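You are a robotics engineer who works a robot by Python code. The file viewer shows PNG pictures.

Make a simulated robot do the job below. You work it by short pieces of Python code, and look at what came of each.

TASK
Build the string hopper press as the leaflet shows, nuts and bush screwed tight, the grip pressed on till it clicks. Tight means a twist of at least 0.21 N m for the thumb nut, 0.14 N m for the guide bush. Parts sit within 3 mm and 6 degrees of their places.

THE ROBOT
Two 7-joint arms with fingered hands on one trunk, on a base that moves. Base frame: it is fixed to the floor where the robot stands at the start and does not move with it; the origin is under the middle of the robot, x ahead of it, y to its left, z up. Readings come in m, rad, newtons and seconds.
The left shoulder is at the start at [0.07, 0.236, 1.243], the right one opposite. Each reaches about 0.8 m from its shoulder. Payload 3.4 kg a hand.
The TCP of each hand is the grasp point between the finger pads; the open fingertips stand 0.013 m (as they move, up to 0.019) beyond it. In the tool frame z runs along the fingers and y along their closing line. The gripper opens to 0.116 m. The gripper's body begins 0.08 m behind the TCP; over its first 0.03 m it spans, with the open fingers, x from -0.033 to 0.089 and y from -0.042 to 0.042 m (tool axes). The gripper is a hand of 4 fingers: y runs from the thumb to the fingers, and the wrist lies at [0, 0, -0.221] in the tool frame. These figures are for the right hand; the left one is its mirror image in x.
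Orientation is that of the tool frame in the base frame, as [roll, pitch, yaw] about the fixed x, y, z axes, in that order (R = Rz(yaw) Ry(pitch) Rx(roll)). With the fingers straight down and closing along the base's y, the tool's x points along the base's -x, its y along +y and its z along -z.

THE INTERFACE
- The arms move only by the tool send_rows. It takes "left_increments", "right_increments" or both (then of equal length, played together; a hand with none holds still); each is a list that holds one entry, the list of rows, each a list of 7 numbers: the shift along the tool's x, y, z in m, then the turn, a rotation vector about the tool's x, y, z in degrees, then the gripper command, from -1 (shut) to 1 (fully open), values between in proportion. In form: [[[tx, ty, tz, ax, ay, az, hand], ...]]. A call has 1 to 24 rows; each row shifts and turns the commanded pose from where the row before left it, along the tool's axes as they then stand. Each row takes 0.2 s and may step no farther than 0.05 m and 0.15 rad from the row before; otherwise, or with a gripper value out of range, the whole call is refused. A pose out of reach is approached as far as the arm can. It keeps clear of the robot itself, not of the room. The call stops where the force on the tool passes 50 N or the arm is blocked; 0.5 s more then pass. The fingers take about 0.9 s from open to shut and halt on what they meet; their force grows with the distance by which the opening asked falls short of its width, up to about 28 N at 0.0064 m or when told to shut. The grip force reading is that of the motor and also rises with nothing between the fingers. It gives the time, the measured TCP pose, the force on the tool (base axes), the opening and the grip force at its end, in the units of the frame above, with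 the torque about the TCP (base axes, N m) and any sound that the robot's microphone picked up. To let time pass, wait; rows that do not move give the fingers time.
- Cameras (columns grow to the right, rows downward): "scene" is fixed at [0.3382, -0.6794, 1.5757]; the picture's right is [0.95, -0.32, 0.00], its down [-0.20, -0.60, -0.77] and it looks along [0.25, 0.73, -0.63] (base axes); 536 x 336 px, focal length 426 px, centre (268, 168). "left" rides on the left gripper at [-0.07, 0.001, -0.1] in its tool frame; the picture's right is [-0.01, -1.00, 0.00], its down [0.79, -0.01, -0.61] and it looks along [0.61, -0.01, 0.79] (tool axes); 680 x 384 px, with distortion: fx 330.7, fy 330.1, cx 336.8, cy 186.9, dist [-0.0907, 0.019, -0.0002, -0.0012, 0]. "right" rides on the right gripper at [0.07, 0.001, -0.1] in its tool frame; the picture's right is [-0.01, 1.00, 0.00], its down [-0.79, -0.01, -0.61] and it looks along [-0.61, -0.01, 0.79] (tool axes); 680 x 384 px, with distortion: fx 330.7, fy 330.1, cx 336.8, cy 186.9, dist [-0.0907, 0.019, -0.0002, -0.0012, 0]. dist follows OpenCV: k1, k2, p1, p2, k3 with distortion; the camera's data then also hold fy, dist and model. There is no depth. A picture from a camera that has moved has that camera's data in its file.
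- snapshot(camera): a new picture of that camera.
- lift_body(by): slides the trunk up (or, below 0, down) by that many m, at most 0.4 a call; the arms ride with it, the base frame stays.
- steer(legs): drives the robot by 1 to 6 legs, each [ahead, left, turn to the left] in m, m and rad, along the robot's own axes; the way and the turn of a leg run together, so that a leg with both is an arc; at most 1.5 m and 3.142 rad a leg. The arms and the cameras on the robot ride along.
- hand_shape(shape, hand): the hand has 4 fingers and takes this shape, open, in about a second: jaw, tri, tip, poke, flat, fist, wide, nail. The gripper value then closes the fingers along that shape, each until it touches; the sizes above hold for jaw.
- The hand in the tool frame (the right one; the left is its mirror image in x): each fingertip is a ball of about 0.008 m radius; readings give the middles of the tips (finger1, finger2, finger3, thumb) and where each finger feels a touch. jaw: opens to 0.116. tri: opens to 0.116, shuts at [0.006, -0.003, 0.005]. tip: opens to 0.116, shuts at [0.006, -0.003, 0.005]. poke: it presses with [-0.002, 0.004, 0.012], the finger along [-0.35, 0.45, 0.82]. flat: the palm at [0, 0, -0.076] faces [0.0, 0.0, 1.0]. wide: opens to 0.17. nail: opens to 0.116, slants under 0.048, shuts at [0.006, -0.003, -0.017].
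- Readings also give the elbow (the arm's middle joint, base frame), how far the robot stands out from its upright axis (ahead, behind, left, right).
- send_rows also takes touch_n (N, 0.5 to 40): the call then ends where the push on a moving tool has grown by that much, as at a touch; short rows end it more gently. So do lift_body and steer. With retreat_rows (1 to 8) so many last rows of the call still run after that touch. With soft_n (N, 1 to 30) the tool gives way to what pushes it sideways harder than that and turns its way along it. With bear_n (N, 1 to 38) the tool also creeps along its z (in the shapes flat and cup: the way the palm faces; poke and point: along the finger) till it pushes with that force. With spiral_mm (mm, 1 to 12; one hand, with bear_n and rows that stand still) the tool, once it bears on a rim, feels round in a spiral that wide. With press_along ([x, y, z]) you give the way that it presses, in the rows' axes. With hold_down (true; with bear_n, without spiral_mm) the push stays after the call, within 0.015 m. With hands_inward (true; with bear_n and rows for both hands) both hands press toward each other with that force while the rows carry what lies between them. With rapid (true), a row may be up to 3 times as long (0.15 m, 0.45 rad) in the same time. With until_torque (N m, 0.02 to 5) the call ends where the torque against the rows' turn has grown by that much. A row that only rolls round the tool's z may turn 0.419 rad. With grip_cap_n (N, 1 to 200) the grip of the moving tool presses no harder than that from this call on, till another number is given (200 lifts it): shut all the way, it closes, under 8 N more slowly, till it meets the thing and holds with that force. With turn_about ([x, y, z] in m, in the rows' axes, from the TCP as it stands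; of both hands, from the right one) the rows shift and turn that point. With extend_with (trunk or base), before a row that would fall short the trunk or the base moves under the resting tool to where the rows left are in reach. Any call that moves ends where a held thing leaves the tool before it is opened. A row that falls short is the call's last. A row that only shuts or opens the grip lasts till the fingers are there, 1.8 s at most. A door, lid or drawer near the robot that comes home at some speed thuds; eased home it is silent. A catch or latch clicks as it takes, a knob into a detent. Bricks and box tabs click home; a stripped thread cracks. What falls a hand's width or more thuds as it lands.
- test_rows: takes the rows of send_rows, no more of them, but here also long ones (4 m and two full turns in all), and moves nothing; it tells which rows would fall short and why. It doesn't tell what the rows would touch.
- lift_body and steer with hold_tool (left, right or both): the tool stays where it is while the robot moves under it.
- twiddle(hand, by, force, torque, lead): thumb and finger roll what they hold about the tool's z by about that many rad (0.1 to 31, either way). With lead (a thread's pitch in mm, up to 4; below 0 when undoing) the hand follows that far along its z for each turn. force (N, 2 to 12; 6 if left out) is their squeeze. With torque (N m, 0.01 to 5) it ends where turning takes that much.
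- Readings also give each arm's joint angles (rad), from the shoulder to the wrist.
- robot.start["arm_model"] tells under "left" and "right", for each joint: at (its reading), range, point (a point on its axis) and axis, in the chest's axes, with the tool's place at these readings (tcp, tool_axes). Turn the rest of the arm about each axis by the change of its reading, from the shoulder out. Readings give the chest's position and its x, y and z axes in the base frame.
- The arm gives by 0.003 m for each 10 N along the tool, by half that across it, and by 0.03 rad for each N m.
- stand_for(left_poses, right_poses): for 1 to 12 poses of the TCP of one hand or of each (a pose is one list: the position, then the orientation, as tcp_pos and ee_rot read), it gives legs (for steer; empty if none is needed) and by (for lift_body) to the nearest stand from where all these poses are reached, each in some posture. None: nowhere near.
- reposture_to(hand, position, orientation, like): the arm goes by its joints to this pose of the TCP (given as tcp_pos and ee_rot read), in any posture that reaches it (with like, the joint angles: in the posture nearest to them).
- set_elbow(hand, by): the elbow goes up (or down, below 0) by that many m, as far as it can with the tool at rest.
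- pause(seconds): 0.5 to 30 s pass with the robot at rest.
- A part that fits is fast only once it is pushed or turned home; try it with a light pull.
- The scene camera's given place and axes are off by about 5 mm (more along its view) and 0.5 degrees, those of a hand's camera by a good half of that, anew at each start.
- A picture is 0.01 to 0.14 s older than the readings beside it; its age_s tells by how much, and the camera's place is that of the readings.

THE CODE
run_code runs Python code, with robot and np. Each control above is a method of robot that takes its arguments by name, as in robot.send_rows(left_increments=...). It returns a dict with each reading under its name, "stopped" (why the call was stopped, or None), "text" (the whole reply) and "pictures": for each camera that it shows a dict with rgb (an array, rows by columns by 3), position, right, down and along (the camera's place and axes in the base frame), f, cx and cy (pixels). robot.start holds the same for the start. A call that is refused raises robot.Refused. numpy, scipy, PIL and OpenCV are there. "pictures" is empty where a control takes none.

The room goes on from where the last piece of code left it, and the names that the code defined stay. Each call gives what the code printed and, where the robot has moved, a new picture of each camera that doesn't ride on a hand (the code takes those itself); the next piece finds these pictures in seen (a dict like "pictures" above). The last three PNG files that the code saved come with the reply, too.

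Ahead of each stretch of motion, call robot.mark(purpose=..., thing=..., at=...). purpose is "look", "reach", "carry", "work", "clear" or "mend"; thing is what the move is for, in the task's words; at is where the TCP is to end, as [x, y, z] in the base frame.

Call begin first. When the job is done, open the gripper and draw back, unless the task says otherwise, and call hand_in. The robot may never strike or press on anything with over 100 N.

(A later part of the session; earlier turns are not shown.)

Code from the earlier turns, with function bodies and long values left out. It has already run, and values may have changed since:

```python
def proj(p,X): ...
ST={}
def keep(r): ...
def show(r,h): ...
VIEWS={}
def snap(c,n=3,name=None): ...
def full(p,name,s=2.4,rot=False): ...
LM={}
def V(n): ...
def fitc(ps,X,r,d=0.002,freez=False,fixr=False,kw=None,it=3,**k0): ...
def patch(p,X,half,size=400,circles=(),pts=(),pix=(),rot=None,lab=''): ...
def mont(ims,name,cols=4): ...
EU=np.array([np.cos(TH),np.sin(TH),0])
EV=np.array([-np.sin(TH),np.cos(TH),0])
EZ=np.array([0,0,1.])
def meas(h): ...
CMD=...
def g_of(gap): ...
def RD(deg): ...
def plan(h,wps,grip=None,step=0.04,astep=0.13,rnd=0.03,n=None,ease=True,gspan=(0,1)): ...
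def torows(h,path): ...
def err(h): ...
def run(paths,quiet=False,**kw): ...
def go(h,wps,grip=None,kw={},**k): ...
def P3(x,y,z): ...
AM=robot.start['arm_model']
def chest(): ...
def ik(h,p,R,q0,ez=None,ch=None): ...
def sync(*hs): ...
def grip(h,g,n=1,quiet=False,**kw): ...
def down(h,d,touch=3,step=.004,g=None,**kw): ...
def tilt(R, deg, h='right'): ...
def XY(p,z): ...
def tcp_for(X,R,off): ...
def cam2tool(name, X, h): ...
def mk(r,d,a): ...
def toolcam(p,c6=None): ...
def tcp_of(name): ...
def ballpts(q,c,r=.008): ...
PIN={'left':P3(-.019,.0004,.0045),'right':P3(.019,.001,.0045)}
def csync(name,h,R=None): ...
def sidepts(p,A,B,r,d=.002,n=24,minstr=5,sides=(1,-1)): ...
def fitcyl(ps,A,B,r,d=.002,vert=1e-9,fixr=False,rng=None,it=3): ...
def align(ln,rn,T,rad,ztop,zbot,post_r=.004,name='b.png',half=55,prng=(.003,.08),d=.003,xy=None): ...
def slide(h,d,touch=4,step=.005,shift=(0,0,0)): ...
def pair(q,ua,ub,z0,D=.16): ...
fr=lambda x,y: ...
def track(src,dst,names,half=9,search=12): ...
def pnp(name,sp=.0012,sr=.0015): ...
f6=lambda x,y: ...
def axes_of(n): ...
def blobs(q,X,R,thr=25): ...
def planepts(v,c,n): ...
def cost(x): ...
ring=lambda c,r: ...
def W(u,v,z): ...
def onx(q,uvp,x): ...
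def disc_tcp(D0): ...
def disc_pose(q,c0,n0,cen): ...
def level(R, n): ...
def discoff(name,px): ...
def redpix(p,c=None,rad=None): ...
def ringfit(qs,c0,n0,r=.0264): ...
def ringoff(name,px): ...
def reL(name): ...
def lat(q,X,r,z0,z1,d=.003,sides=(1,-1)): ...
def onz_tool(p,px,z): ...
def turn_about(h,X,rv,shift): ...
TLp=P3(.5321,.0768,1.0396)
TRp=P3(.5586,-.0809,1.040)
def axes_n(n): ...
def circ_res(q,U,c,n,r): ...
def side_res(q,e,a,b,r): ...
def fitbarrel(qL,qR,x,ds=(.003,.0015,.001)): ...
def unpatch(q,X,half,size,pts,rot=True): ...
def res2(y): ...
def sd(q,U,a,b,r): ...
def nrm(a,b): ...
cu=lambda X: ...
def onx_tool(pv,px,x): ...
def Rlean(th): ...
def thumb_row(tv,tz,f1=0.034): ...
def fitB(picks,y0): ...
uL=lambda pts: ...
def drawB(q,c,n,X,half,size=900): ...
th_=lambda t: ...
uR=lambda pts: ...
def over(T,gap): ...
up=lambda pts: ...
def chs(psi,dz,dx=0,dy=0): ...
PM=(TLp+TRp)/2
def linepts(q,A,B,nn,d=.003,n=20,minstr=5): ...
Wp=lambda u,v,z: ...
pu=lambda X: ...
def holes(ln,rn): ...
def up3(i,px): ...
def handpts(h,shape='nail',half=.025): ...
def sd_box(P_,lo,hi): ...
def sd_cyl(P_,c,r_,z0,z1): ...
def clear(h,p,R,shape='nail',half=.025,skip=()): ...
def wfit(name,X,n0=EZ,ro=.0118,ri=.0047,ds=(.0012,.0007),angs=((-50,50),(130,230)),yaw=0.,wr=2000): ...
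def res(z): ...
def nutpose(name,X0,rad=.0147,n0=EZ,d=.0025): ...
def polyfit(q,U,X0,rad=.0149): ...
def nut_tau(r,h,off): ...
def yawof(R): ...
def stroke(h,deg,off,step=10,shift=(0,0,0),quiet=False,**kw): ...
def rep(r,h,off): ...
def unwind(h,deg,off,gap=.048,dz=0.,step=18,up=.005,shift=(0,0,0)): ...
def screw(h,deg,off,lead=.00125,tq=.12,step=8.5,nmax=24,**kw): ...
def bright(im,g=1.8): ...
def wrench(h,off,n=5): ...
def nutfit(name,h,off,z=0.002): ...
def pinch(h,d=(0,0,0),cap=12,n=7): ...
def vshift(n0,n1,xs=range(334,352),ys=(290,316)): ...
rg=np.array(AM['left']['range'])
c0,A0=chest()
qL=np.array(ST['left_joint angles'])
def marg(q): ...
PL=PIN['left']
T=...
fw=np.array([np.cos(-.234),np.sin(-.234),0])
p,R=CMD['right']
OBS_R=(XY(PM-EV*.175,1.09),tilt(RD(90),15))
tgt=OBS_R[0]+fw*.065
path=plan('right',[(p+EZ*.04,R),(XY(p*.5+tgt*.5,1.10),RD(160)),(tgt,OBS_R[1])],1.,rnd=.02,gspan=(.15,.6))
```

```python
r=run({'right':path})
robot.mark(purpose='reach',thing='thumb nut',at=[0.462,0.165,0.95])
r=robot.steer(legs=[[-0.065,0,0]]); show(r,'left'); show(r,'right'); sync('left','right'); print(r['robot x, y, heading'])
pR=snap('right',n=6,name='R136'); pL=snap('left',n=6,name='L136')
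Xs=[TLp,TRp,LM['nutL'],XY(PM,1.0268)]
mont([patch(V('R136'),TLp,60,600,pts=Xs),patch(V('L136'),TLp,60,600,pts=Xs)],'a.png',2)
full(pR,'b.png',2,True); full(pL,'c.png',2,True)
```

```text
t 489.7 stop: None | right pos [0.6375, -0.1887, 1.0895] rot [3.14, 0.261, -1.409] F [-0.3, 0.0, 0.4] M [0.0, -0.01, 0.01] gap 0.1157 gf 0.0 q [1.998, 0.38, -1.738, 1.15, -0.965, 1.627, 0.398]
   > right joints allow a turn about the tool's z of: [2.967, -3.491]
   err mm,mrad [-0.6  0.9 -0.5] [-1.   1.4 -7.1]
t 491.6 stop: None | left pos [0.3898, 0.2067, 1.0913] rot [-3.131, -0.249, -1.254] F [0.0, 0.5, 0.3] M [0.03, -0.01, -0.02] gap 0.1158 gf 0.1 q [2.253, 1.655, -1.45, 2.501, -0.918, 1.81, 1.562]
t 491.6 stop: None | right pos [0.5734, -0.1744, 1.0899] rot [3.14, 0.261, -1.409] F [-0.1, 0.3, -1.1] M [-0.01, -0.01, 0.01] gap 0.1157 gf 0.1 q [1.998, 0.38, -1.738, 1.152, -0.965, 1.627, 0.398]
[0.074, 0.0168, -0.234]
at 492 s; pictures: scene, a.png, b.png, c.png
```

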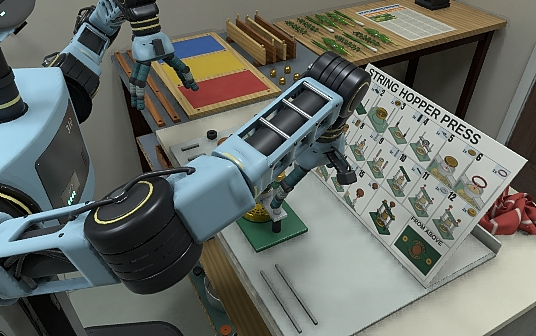

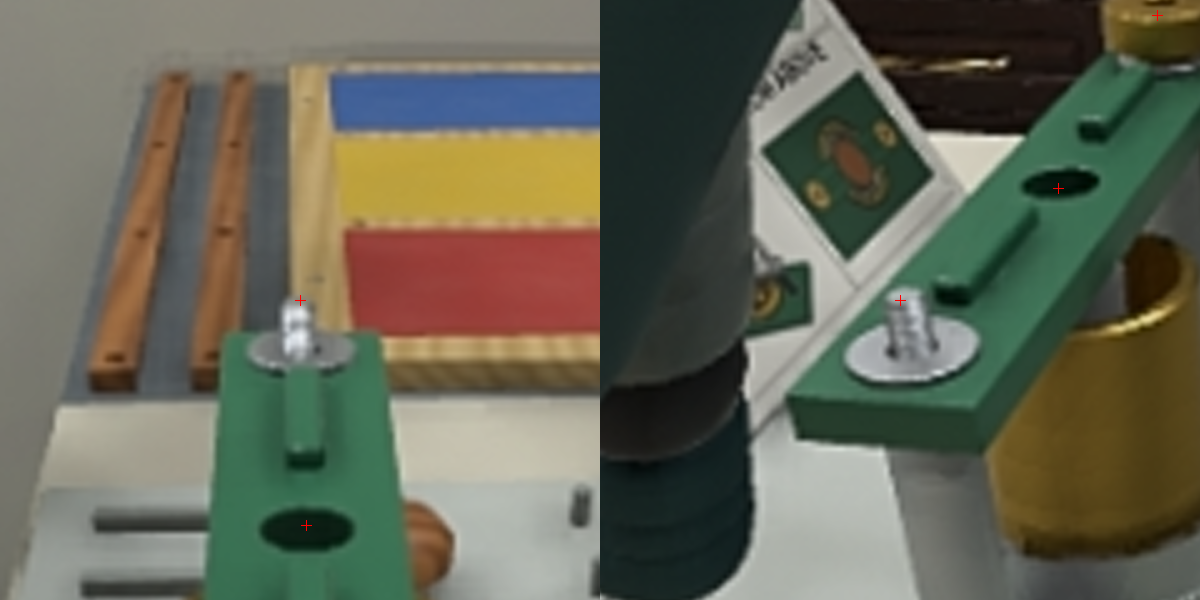

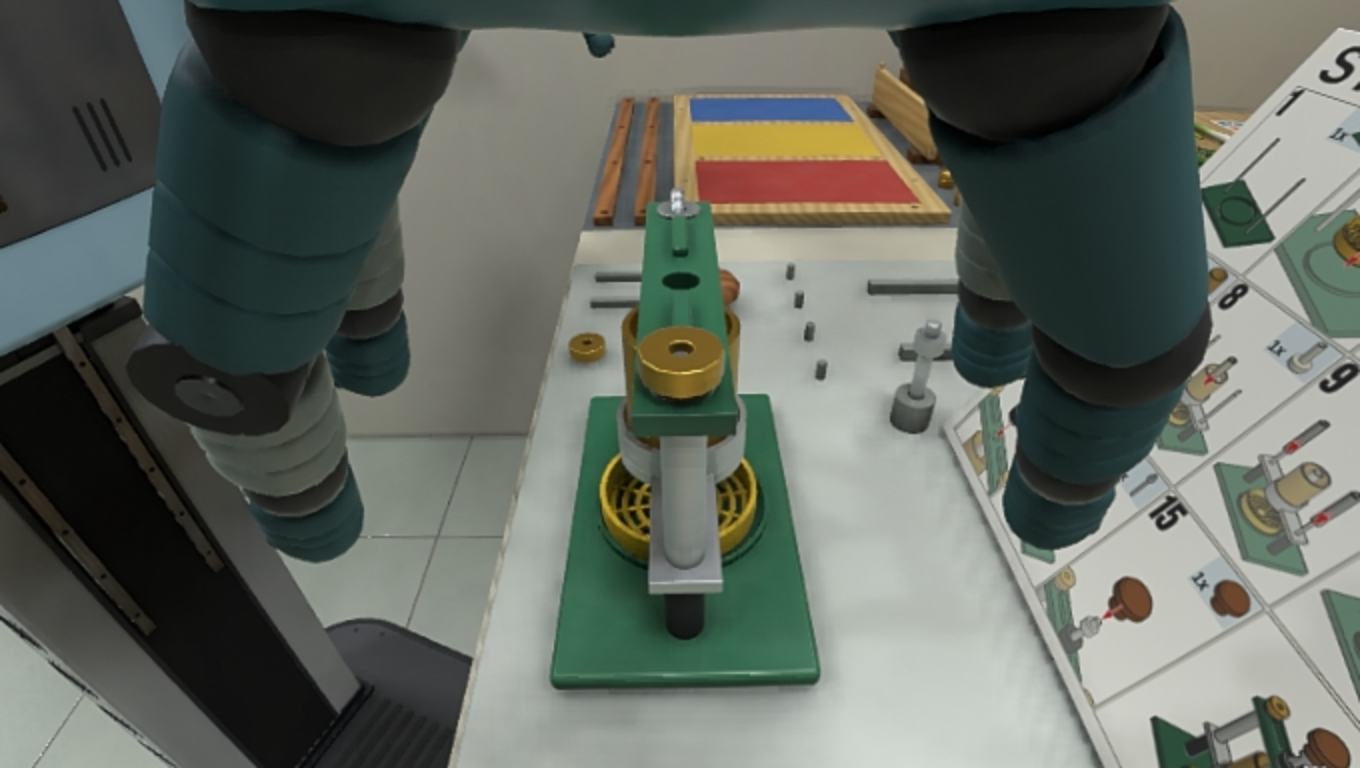

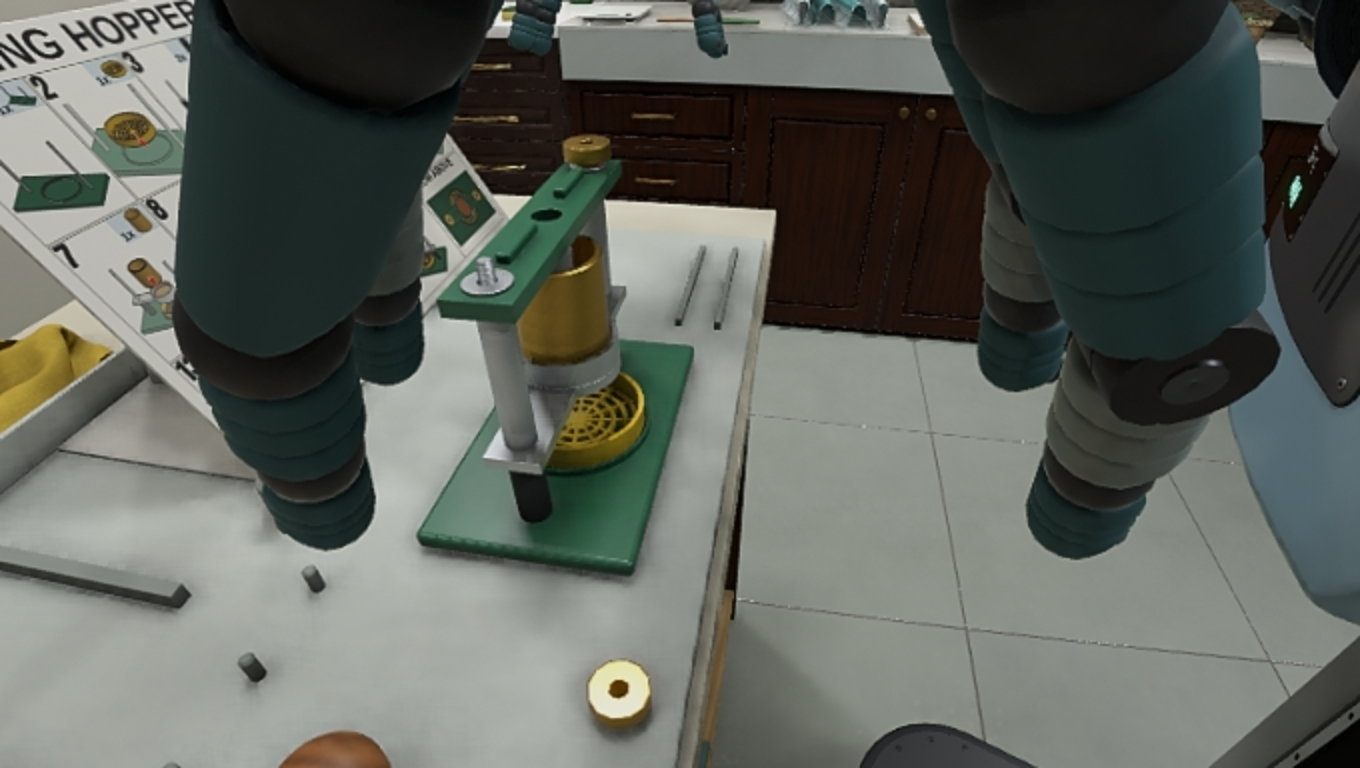

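```python
x,E,e=nutpose('L136',LM['nutL']); print('nutL',x.round(4),e)
Rk=RD(160); OFFL=np.array([-.019,.0004,0.])
tg=tcp_for(XY(LM['nutL'],.912),Rk,OFFL)
print(clear('left',tg,Rk,'tip',.03))
path=plan('left',[(XY(tg,1.0)*.8+XY(CMD['left'][0],1.0)*.2,None if False else RD(140)),(tg,Rk)],g_of(.046),rnd=.04)
print(len(path),robot.test_rows(left_increments=[torows('left',path)])['text'])
```

```text
nutL [0.4442 0.1577 0.8694 0.0145] 0.13740615582792748
[(np.float64(34.0), 'frame', 0), (np.float64(34.7), 'plate', 0), (np.float64(41.4), 'knob', 0)]
11 every row is in reach
left fingertips at the last pose, as now bent (base frame): [[0.432, 0.097, 0.907], [0.469, 0.089, 0.907], [0.493, 0.22, 0.907], [0.457, 0.227, 0.907]]
at 492 s; pictures: scene
```

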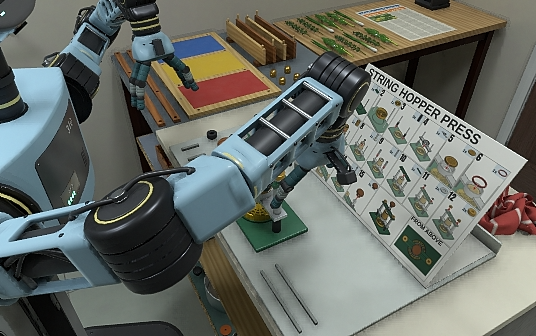

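```python
robot.mark(purpose='reach',thing='thumb nut',at=[float(tg[0]),float(tg[1]),0.8785])
r=run({'left':path})
pL=snap('left',n=6,name='L137'); pR=snap('right',n=6,name='R137')
q=V('L137'); x,E,e=fitc(q,LM['nutL'],.0146,d=.003,fixr=True,n=96); x,E,e=fitc(q,x[:3],.0146,d=.001,n=96)
print(x.round(4),e,cam2tool('L137',x[:3],'left').round(4),tcp_of('L137')[0].round(4))
mont([patch(q,x[:3],70,600,circles=[x]),patch(V('R137'),LM['nutL']+EZ*.01,50,600,circles=[x])],'a.png',2)
```

```text
t 494.3 stop: None | left pos [0.4617, 0.1579, 0.9112] rot [3.141, -0.002, -0.179] F [0.0, 0.4, 1.1] M [0.03, 0.02, -0.01] gap 0.0431 gf 0.1 q [1.847, 1.246, -1.883, 2.381, -1.552, 1.471, 2.744]
   > left joints allow a turn about the tool's z of: [5.76, -0.175]
   err mm,mrad [-0.1 -1.3 -0.8] [-0.9 -1.9  0.8]
[0.4432 0.1617 0.8782 0.0144] 0.3050889510461447 [-0.0191  0.0007  0.0339] [0.462  0.159  0.9122]
at 494 s; pictures: scene, a.png
```

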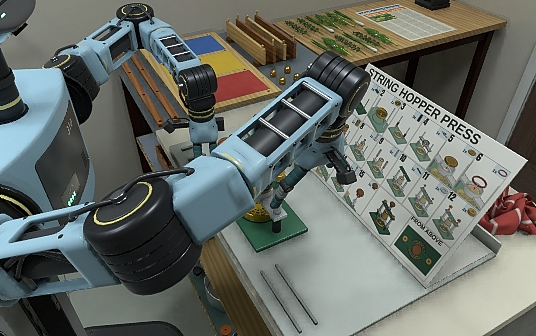

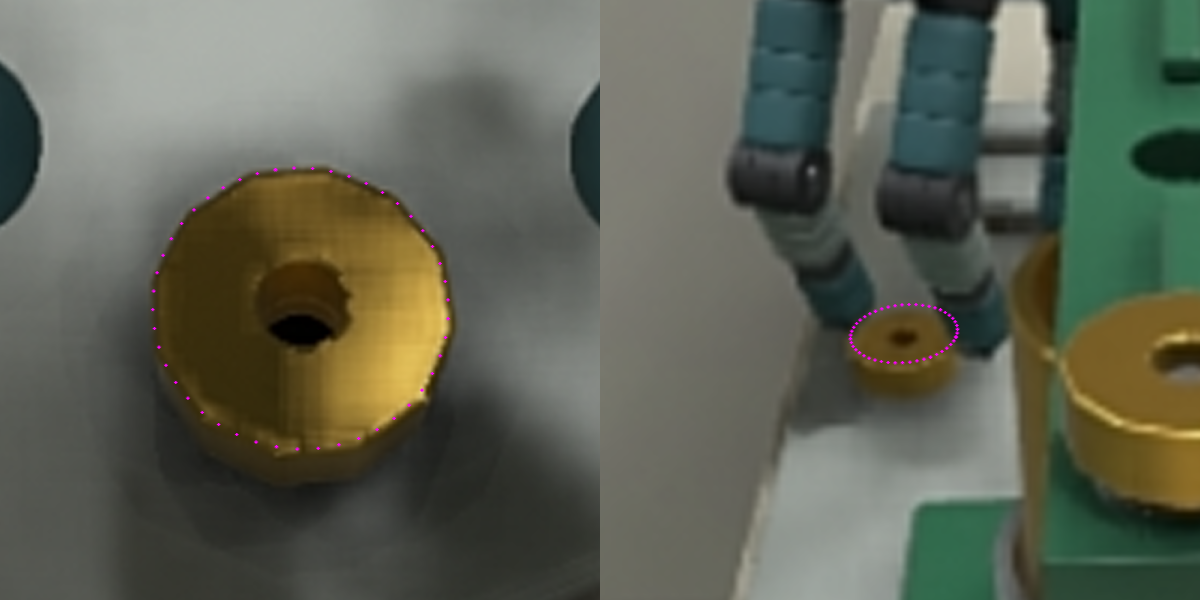

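```python
p,R=CMD['left']
r=go('left',[(p-EZ*.0335,R)],step=.012)
r=grip('left',-1,n=7,grip_cap_n=12)
pL=snap('left',n=4,name='L138'); q=V('L138')
x,E,e=nutpose('L138',LM['nutL']); print(x.round(4),e,cam2tool('L138',x[:3],'left').round(4))
mont([patch(q,x[:3],90,600,circles=[x])],'a.png',2)
```

```text
t 495.7 stop: None | left pos [0.4627, 0.1583, 0.8777] rot [3.141, -0.004, -0.181] F [0.3, -0.5, 0.1] M [-0.04, 0.0, -0.01] gap 0.0455 gf 0.0 q [1.77, 1.232, -1.929, 2.365, -1.651, 1.405, 2.751]
   > left joints allow a turn about the tool's z of: [5.76, -0.175]
   err mm,mrad [ 0.9 -0.9 -0.8] [-1.3 -3.8 -1.2]
t 498.1 stop: None | left pos [0.4626, 0.1582, 0.8775] rot [3.141, -0.004, -0.181] F [-0.8, 0.4, 0.4] M [0.0, -0.04, 0.0] gap 0.0171 gf 11.9 q [1.768, 1.232, -1.929, 2.367, -1.653, 1.403, 2.751]
   > left_touch: [[-0.019, 0.0151, 0.0038], -, -, [-0.0173, -0.0135, 0.0037]]
   > left joints allow a turn about the tool's z of: [5.76, -0.175]
   err mm,mrad [ 0.8 -1.  -1. ] [-1.3 -3.8 -1.2]
   tips [[-0.0184, 0.0205, 0.0034], [0.0183, 0.0052, 0.0029], [0.0186, -0.0062, 0.0032], [-0.0184, -0.0193, 0.0037]]
[0.4446 0.1615 0.8783 0.0145] 0.41929299657627034 [-0.0196  0.0016  0.0016]
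at 498 s; pictures: scene, a.png
```

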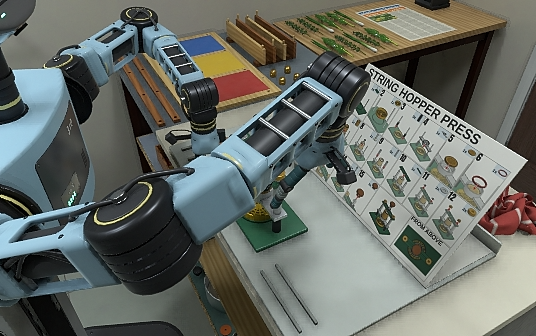

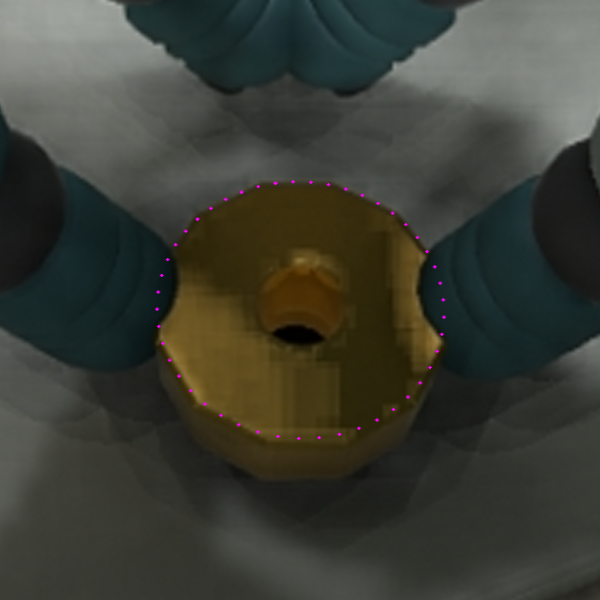

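```python
Rn2=RD(170); p,R=CMD['left']
tg=tcp_for(XY(TLp,1.062),Rn2,OFFL)
robot.mark(purpose='carry',thing='thumb nut',at=[float(tg[0]),float(tg[1]),1.048])
path=plan('left',[(p+EZ*.03,R),(XY(p*.8+tg*.2,1.075),RD(165)),(XY(tg,1.075),Rn2),(tg,Rn2)],rnd=.025,step=.035)
print(len(path),robot.test_rows(left_increments=[torows('left',path)])['text'])
r=run({'left':path})
pL=snap('left',n=6,name='L139'); pR=snap('right',n=8,name='R139')
mont([patch(V('L139'),TLp+EZ*.01,80,600),patch(V('R139'),TLp+EZ*.01,35,600)],'a.png',2)
```

```text
11 every row is in reach
left fingertips at the last pose, as now bent (base frame): [[0.533, 0.057, 1.058], [0.571, 0.072, 1.059], [0.571, 0.083, 1.059], [0.534, 0.096, 1.058]]
t 500.8 stop: None | left pos [0.5509, 0.0761, 1.0628] rot [3.138, 0.004, -0.008] F [0.6, 0.6, -0.3] M [0.0, -0.02, -0.04] gap 0.0171 gf 12.0 q [2.019, 0.787, -1.689, 1.798, -1.216, 1.693, 2.81]
   > left_touch: [[-0.0188, 0.0149, 0.0045], -, -, [-0.0187, -0.0133, 0.0041]]
   > left joints allow a turn about the tool's z of: [5.76, -0.175]
   err mm,mrad [-0.2 -1.   0.8] [-3.6  4.  -2.8]
at 501 s; pictures: scene, a.png
```

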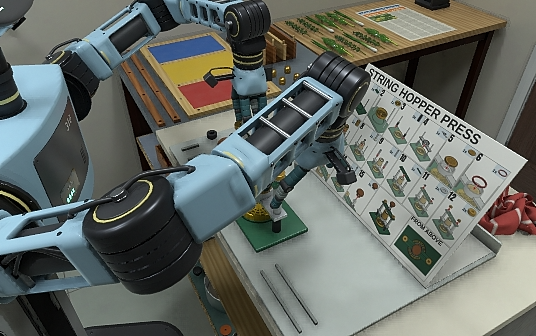

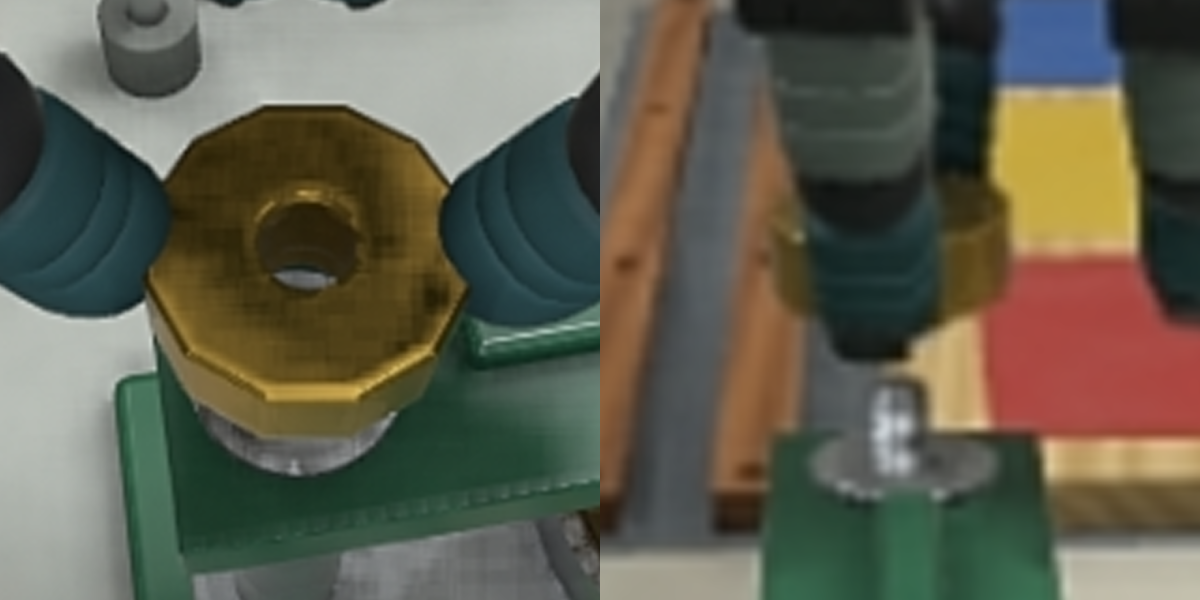

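```python
q=V('L139'); qr=V('R139')
x,E,e=nutpose('L139',XY(TLp,1.061)); print('nut',x.round(4),e,cam2tool('L139',x[:3],'left').round(4))
w,Ew,e=fitc(q,XY(TLp,1.0293),.012,d=.002,fixr=True,n=96); print('washer',w.round(4),e)
for n in ('L136','L127'):
    q2=V(n); w2,E2,e=fitc(q2,XY(TLp,1.0293),.012,d=.002,n=96); print(n,'washer',w2.round(4),'post lat',lat(q2,w2[:3],.004,1.031,1.038,d=.002))
print('R nut',lat(qr,TLp,.0146,1.052,1.060,d=.002),'post',lat(qr,TLp,.004,1.033,1.039,d=.002))
mont([patch(q,TLp+EZ*.01,80,700,circles=[x,w],pix=Ew[0]),patch(V('L136'),TLp,25,700)],'a.png',2)
```

```text
nut [0.5324 0.0765 1.0619 0.0145] 0.47880396051947666 [-0.0199  0.0015  0.0012]
washer [0.5333 0.0768 1.0293 0.012 ] 0.5070388460703453
L136 washer [0.5326 0.0754 1.0293 0.012 ] post lat (np.float64(0.42), np.float64(3.32), array([ 0.79,  0.61, -0.  ]))
L127 washer [0.5323 0.0762 1.0293 0.0119] post lat (np.float64(0.41), np.float64(3.29), array([ 0.89,  0.46, -0.  ]))
R nut (np.float64(0.75), np.float64(14.38), array([-0.99, -0.16,  0.  ])) post (np.float64(-0.08), np.float64(3.56), array([-0.99, -0.16,  0.  ]))
at 501 s; pictures: a.png
```

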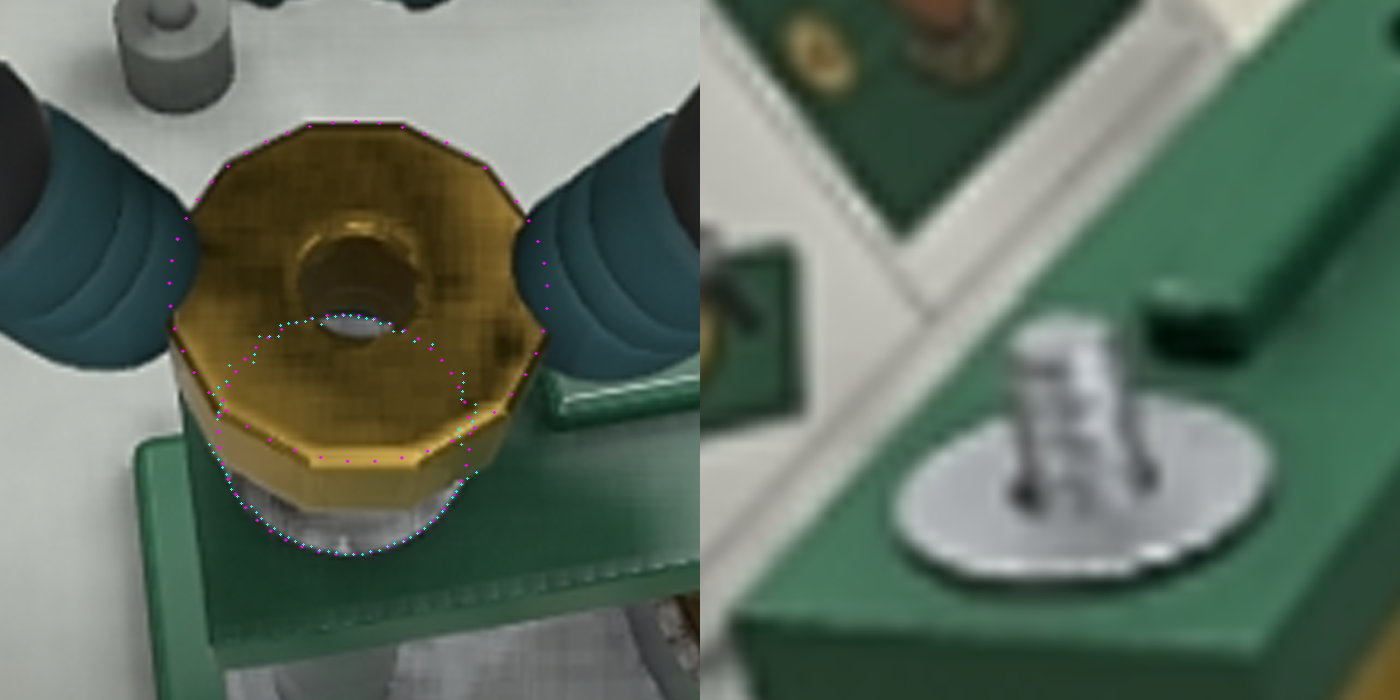

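```python
r=slide('left',.0155,touch=2.5,step=.003,shift=EU*.0008+EV*.0002)
pL=snap('left',n=6,name='L140'); pR=snap('right',n=8,name='R140')
x,E,e=nutpose('L140',XY(TLp,1.048)); print('nut',x.round(4),e,cam2tool('L140',x[:3],'left').round(4))
mont([patch(V('L140'),TLp+EZ*.005,80,600),bright(patch(V('R140'),TLp,25,600,circles=[[*TLp[:2],1.0477,.0147]]),1.4)],'a.png',2)
```

```text
t 502.9 stop: stopped in row 6 (left hand): the force on the tool changed by as much as was asked; the commanded pose now lies on the row's line, as far along as the tool got | left pos [0.5529, 0.0773, 1.0478] rot [3.137, 0.004, -0.008] F [-0.2, 1.0, -0.5] M [-0.01, 0.01, -0.02] gap 0.0171 gf 11.8 q [1.995, 0.796, -1.7, 1.815, -1.241, 1.665, 2.813]
   > left_touch: [[-0.0186, 0.0137, 0.0047], -, -, [-0.0178, -0.0145, 0.0042]]
   > left joints allow a turn about the tool's z of: [5.76, -0.175]
   > stopped in row 6 (left hand): the force on the tool changed by as much as was asked; the commanded pose now lies on the row's line, as far along as the tool got
   err mm,mrad [ 1.  -0.1  1.3] [-4.6  4.  -2.8]
nut [0.5337 0.0756 1.0471 0.0145] 0.4748907251490964 [-0.0196  0.0013  0.002 ]
at 503 s; pictures: scene, a.png
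```

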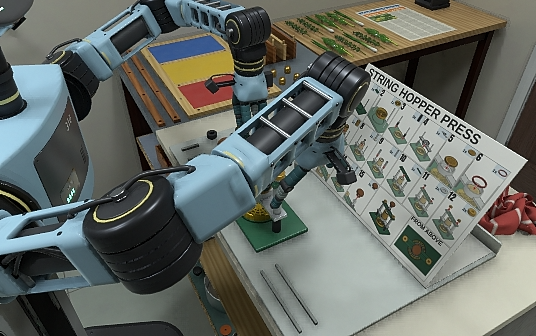

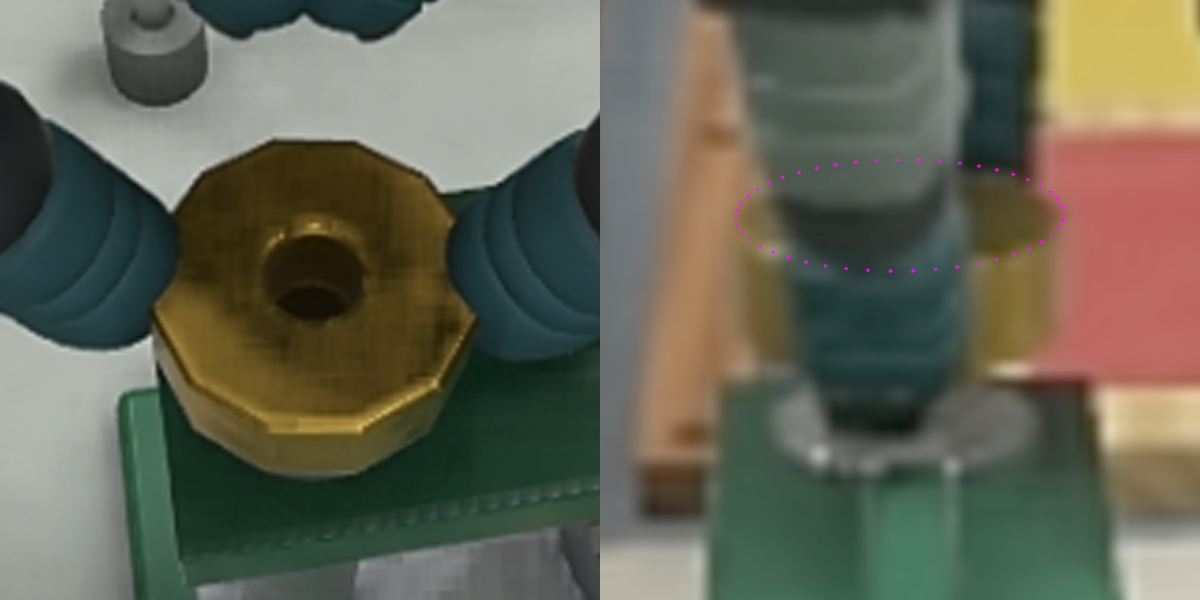

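```python
OFFL=np.array([-.0191,.0006,0.])
robot.mark(purpose='work',thing='thumb nut',at=[0.549,0.085,1.0465])
r=stroke('left',59.5,OFFL,step=8.5,bear_n=2.5,until_torque=0.2)
pR=snap('right',n=8,name='R141'); pL=snap('left',n=4,name='L141')
x,E,e=nutpose('L141',XY(TLp,1.048)); print('nut',x.round(4),e,cam2tool('L141',x[:3],'left').round(4), tcp_of('L141')[0])
mont([patch(V('L141'),TLp+EZ*.005,80,600),bright(patch(V('R141'),TLp,25,600,circles=[[*TLp[:2],1.0477,.0147]]),1.4)],'a.png',2)
```

```text
t 504.8 stop: None yaw 110.6 axis [0.5328 0.0738 1.0485] F [-1.1 -2.4  1.2] Ftool [ 1.5  2.2 -1.2] M [0.0, 0.04, 0.07] tau 0.028 gf 12.1
    touch [[-0.0187, 0.0147, 0.004], None, None, [-0.0181, -0.0135, 0.0032]] tips [[-0.0184, 0.0205, 0.0034], [0.0183, 0.0052, 0.0029], [0.0186, -0.0062, 0.0032], [-0.0184, -0.0193, 0.0037]]
   > left joints allow a turn about the tool's z of: [4.887, -1.222]
nut [0.5342 0.0748 1.0445 0.0145] 0.44736242404907106 [-0.0184  0.0014  0.0043] [0.5447 0.0596 1.0488]
at 505 s; pictures: scene, a.png
```

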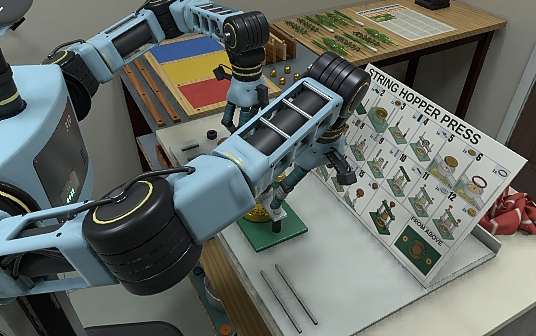

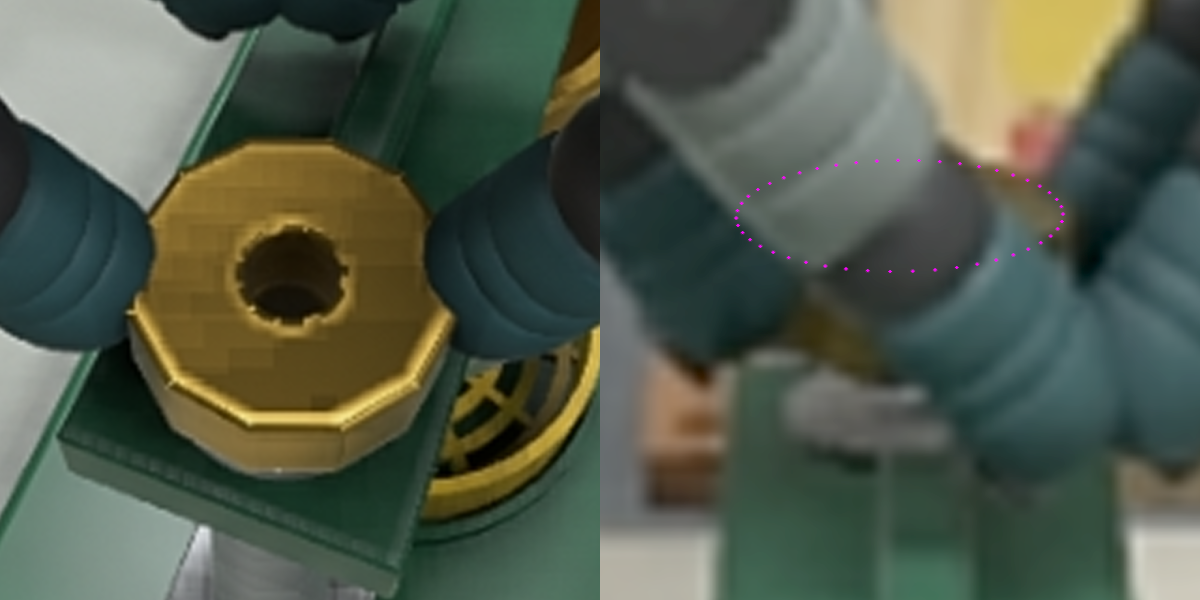

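```python
def screw(h,deg,off,lead=.001,tq=.15,step=8.5,nmax=24,give=.0003,**kw):
    n=int(np.ceil(abs(deg)/step-1e-6)); a=deg/n; parts=int(np.ceil(n/nmax)); ns=[len(x) for x in np.array_split(np.arange(n),parts)]
    for k in ns:
        rows=[[0,0,float(lead*a/360),0,0,float(a),-1] for i in range(k)]
        F=np.array(ST[h+'_force'],float); Ft=meas(h)[1].T@F
        if np.hypot(*Ft[:2])>1.8: rows[0][0]=float(Ft[0]*give); rows[0][1]=float(Ft[1]*give)
        r=robot.send_rows(**{h+'_increments':[rows]},turn_about=[float(x) for x in off],until_torque=tq,**kw); keep(r); sync(h); rep(r,h,off)
        F=np.array(r[h+'_force'])
        if r['stopped'] or np.hypot(F[0],F[1])>4.5 or abs(F[2])>5: print('halt'); break
    return r
robot.mark(purpose='work',thing='thumb nut',at=[0.55,0.086,1.047])
r=screw('left',268,OFFL,lead=.0012,tq=.16)
pR=snap('right',n=8,name='R142'); pL=snap('left',n=4,name='L142')
mont([patch(V('L142'),TLp+EZ*.005,80,600),bright(patch(V('R142'),TLp,25,600,circles=[[*TLp[:2],1.0477,.0147]]),1.4)],'a.png',2)
```

```text
t 508.7 stop: None yaw -23.8 axis [0.5327 0.0762 1.0468] F [-4.7  2.8  3.8] Ftool [ 5.2  1.6 -3.8] M [-0.02, -0.03, 0.07] tau 0.037 gf 12.1
    touch [[-0.0195, 0.0143, 0.004], None, None, [-0.0172, -0.0131, 0.0042]] tips [[-0.018, 0.0204, 0.006], [0.0183, 0.0052, 0.0029], [0.0186, -0.0062, 0.0032], [-0.0184, -0.0193, 0.0037]]
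   > left joints allow a turn about the tool's z of: [2.618, -3.491]
halt
at 509 s; pictures: scene, a.png
```

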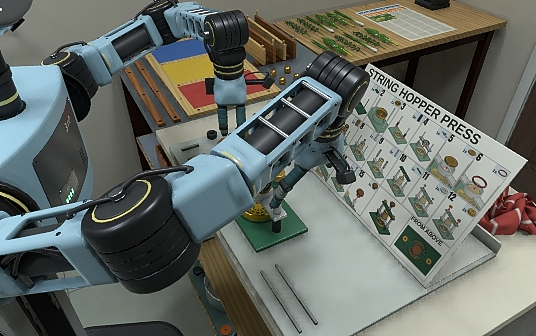

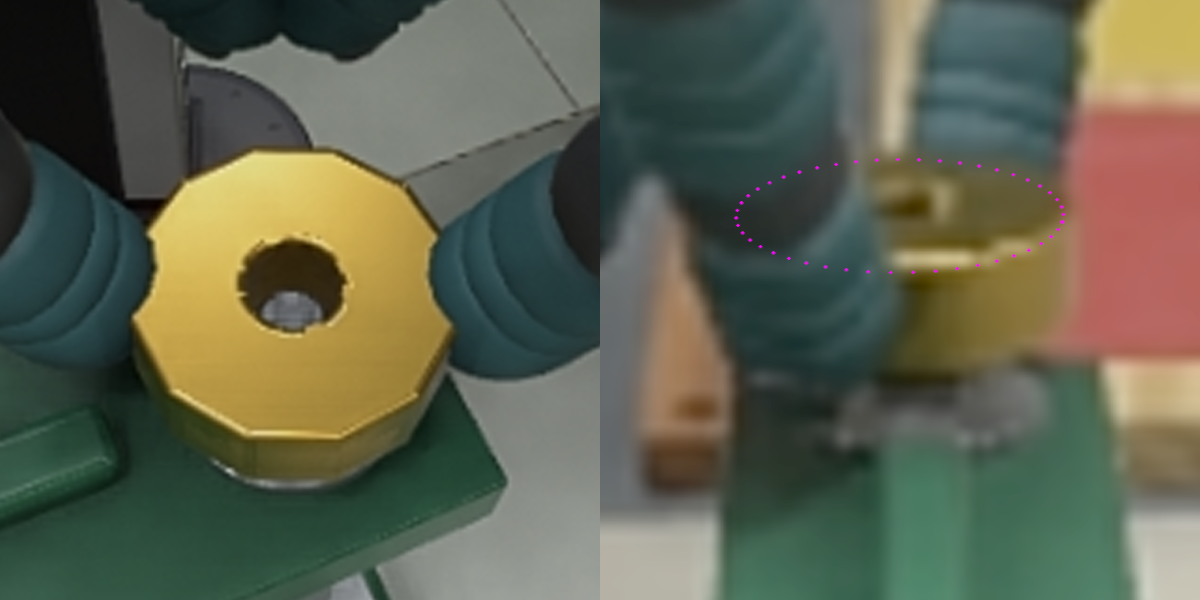

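```python
def hole_tool(name,h,ztool):
    """nut top centre in the tool frame for an assumed tool depth"""
    q=V(name); p,R=tcp_of(name); X0=p+R@np.array([-.0195 if h=='left' else .019,.001,ztool])
    x,E,e=fitc(q,X0,.0145,d=.0025,fixr=True,n=96); x,E,e=fitc(q,x[:3],.0145,d=.001,fixr=True,n=96)
    return cam2tool(name,x[:3],h)
for n in ('L139','L140','L141','L142'): print(n,hole_tool(n,'left',.001).round(4))
for n in ('R111','R113','R120','R122','R128'): print(n,hole_tool(n,'right',.001).round(4))
```

```text
L139 [-0.0201  0.0014  0.001 ]
L140 [-0.0202  0.0013  0.001 ]
L141 [-0.0198  0.0017  0.001 ]
L142 [-0.0193  0.0016  0.001 ]
R111 [0.0186 0.0013 0.001 ]
R113 [0.0174 0.001  0.001 ]
R120 [0.0184 0.0012 0.001 ]
R122 [0.0181 0.0014 0.001 ]
R128 [0.0178 0.0015 0.001 ]
at 509 s; pictures: none, as the robot has not moved
```

```python
OFFL=np.array([-.0198,.0012,0.])
robot.mark(purpose='work',thing='thumb nut',at=[0.549,0.086,1.047])
r=screw('left',134,OFFL,lead=.0005,tq=.2,give=.00033)
pR=snap('right',n=8,name='R143'); pL=snap('left',n=4,name='L143'); print(hole_tool('L143','left',.001).round(4), r['left_joint angles'])
CR=proj(V('R140'),TLp)[0]
mont([patch(V('L143'),(337,125),80,600,rot=True),bright(patch(V('R143'),CR,25,600,rot=True),1.4)],'a.png',2)
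```

```text
t 512.6 stop: None yaw -157.6 axis [0.5335 0.0764 1.0475] F [ 0.5 -1.8 -1.2] Ftool [-0.5  1.8  1.2] M [0.03, 0.0, 0.06] tau 0.025 gf 12.6
    touch [[-0.0181, 0.0143, 0.0041], None, None, [-0.018, -0.0145, 0.0041]] tips [[-0.0185, 0.0194, 0.0044], [0.0183, 0.0052, 0.0029], [0.0186, -0.0062, 0.0032], [-0.0184, -0.0193, 0.0037]]
   > left joints allow a turn about the tool's z of: [0.0, -5.934]
[-0.0204  0.0012  0.001 ] [1.667, 0.824, -1.312, 1.854, -1.412, 1.864, -2.859]
at 513 s; pictures: scene, a.png
```

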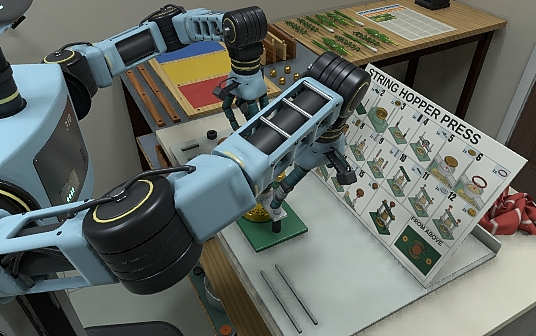

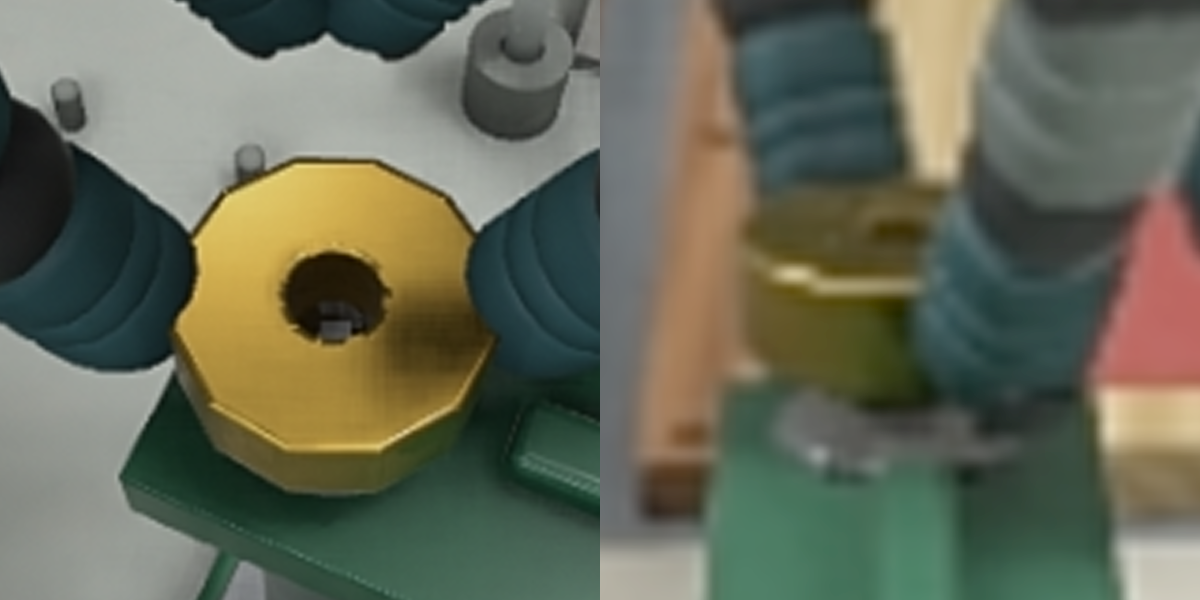

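```python
robot.mark(purpose='work',thing='thumb nut',at=[0.552,0.077,1.0468])
r=unwind('left',327,OFFL,dz=-.0003,gap=.046)
pR=snap('right',n=8,name='R144'); pL=snap('left',n=4,name='L144'); print(hole_tool('L144','left',.001).round(4),tcp_of('L144')[0])
mont([patch(V('L144'),(337,125),80,600,rot=True),bright(patch(V('R144'),CR,25,600,rot=True),1.4)],'a.png',2)
```

```text
t 518.3 stop: None yaw 169.3 axis [0.5328 0.0776 1.0461] F [ 0.4 -0.8 -0.5] Ftool [0.4 0.8 0.5] M [-0.02, 0.0, 0.01] tau -0.006 gf 0.1
    touch None tips [[-0.0189, 0.0317, 0.0047], [0.0195, 0.0315, 0.0045], [0.0192, -0.0315, 0.0053], [-0.018, -0.0305, 0.0042]]
   > left joints allow a turn about the tool's z of: [5.76, -0.175]
   q [2.059, 0.792, -1.784, 1.819, -1.206, 1.625, 2.784]
[-0.0199  0.0028  0.001 ] [0.5548 0.0794 1.0472]
at 518 s; pictures: scene, a.png
```

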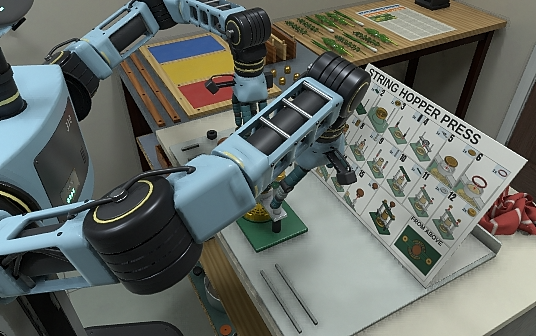

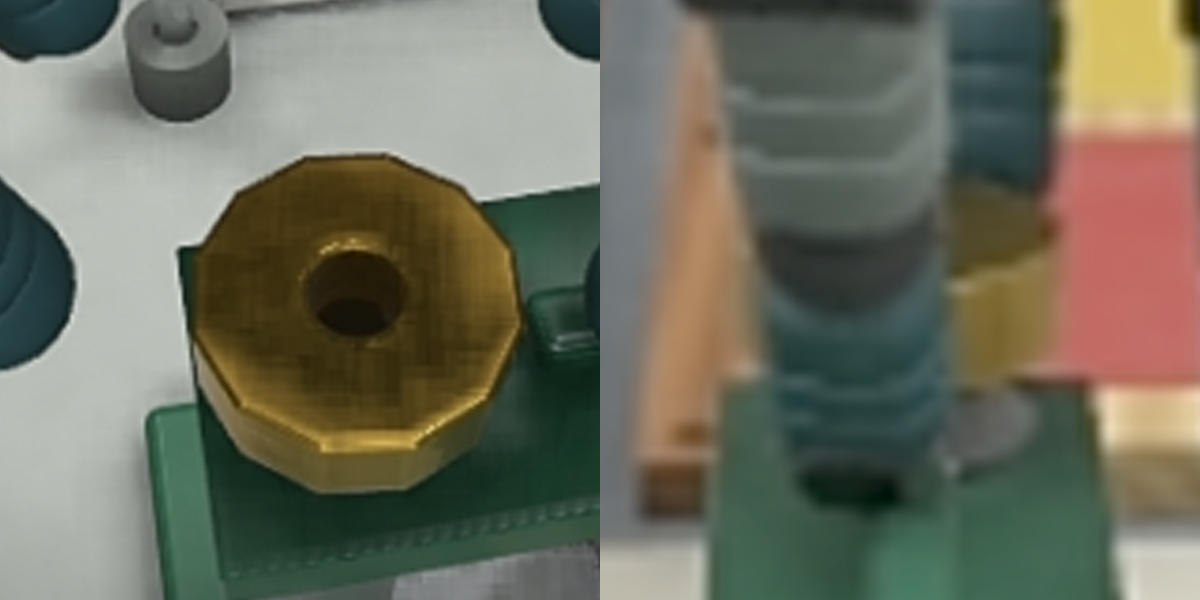

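```python
def cycle(deg=325,dz=0.,cap=10,lead=0.0,tq=.16,name=None,step=8.5):
    o=hole_tool(name,'left',ZN); d=(float(np.clip(o[0]-OFFL[0],-.002,.002)),float(np.clip(o[1]-.0013,-.002,.002)),dz); print('centre',np.round(d,4))
    r=pinch('left',d,cap=cap); rep(r,'left',OFFL)
    if np.hypot(*r['left_force'][:2])<3.8: r=screw('left',deg,OFFL,lead=lead,tq=tq,step=step)
    return r
ZN=.001
robot.mark(purpose='work',thing='thumb nut',at=[0.549,0.086,1.0465])
r=cycle(name='L144',lead=.0003)
pR=snap('right',n=8,name='R145'); pL=snap('left',n=4,name='L145'); print(hole_tool('L145','left',.002).round(4))
mont([patch(V('L145'),(337,125),80,600,rot=True),bright(patch(V('R145'),CR,25,600,rot=True),1.4)],'a.png',2)
```

```text
centre [-0.0001  0.0015  0.    ]
t 520.8 stop: None yaw 169.0 axis [0.5324 0.0756 1.0452] F [0.2 0.8 0. ] Ftool [ 0.2 -0.8 -0. ] M [0.02, -0.03, -0.03] tau -0.014 gf 9.6
    touch [[-0.018, 0.0147, 0.0041], None, None, [-0.0188, -0.0134, 0.0036]] tips [[-0.0182, 0.0205, 0.004], [0.0191, 0.0064, 0.0035], [0.0183, -0.0043, 0.0039], [-0.018, -0.0194, 0.0035]]
   > left joints allow a turn about the tool's z of: [5.76, -0.175]
t 525.3 stop: None yaw 2.9 axis [0.5318 0.0764 1.0467] F [-2.5  1.7  0. ] Ftool [ 2.1  2.2 -0. ] M [0.04, 0.0, 0.12] tau 0.074 gf 9.8
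    touch [[-0.0178, 0.0148, 0.0048], None, None, [-0.0187, -0.012, 0.0051]] tips [[-0.0187, 0.0216, 0.0049], [0.0191, 0.0064, 0.0035], [0.0183, -0.0043, 0.0039], [-0.0177, -0.0175, 0.0051]]
   > left joints allow a turn about the tool's z of: [2.967, -2.967]
t 529.7 stop: None yaw -155.6 axis [0.5332 0.0766 1.045 ] F [2.  1.2 0.7] Ftool [ 2.3  0.1 -0.7] M [0.03, -0.01, 0.03] tau 0.025 gf 9.7
    touch [[-0.0188, 0.0145, 0.0044], None, None, [-0.0185, -0.0122, 0.005]] tips [[-0.0186, 0.0197, 0.0038], [0.0184, 0.0048, 0.0032], [0.0191, -0.004, 0.0038], [-0.0192, -0.0183, 0.0047]]
   > left joints allow a turn about the tool's z of: [0.175, -5.934]
[-0.0192  0.0018  0.002 ]
at 530 s; pictures: scene, a.png
```

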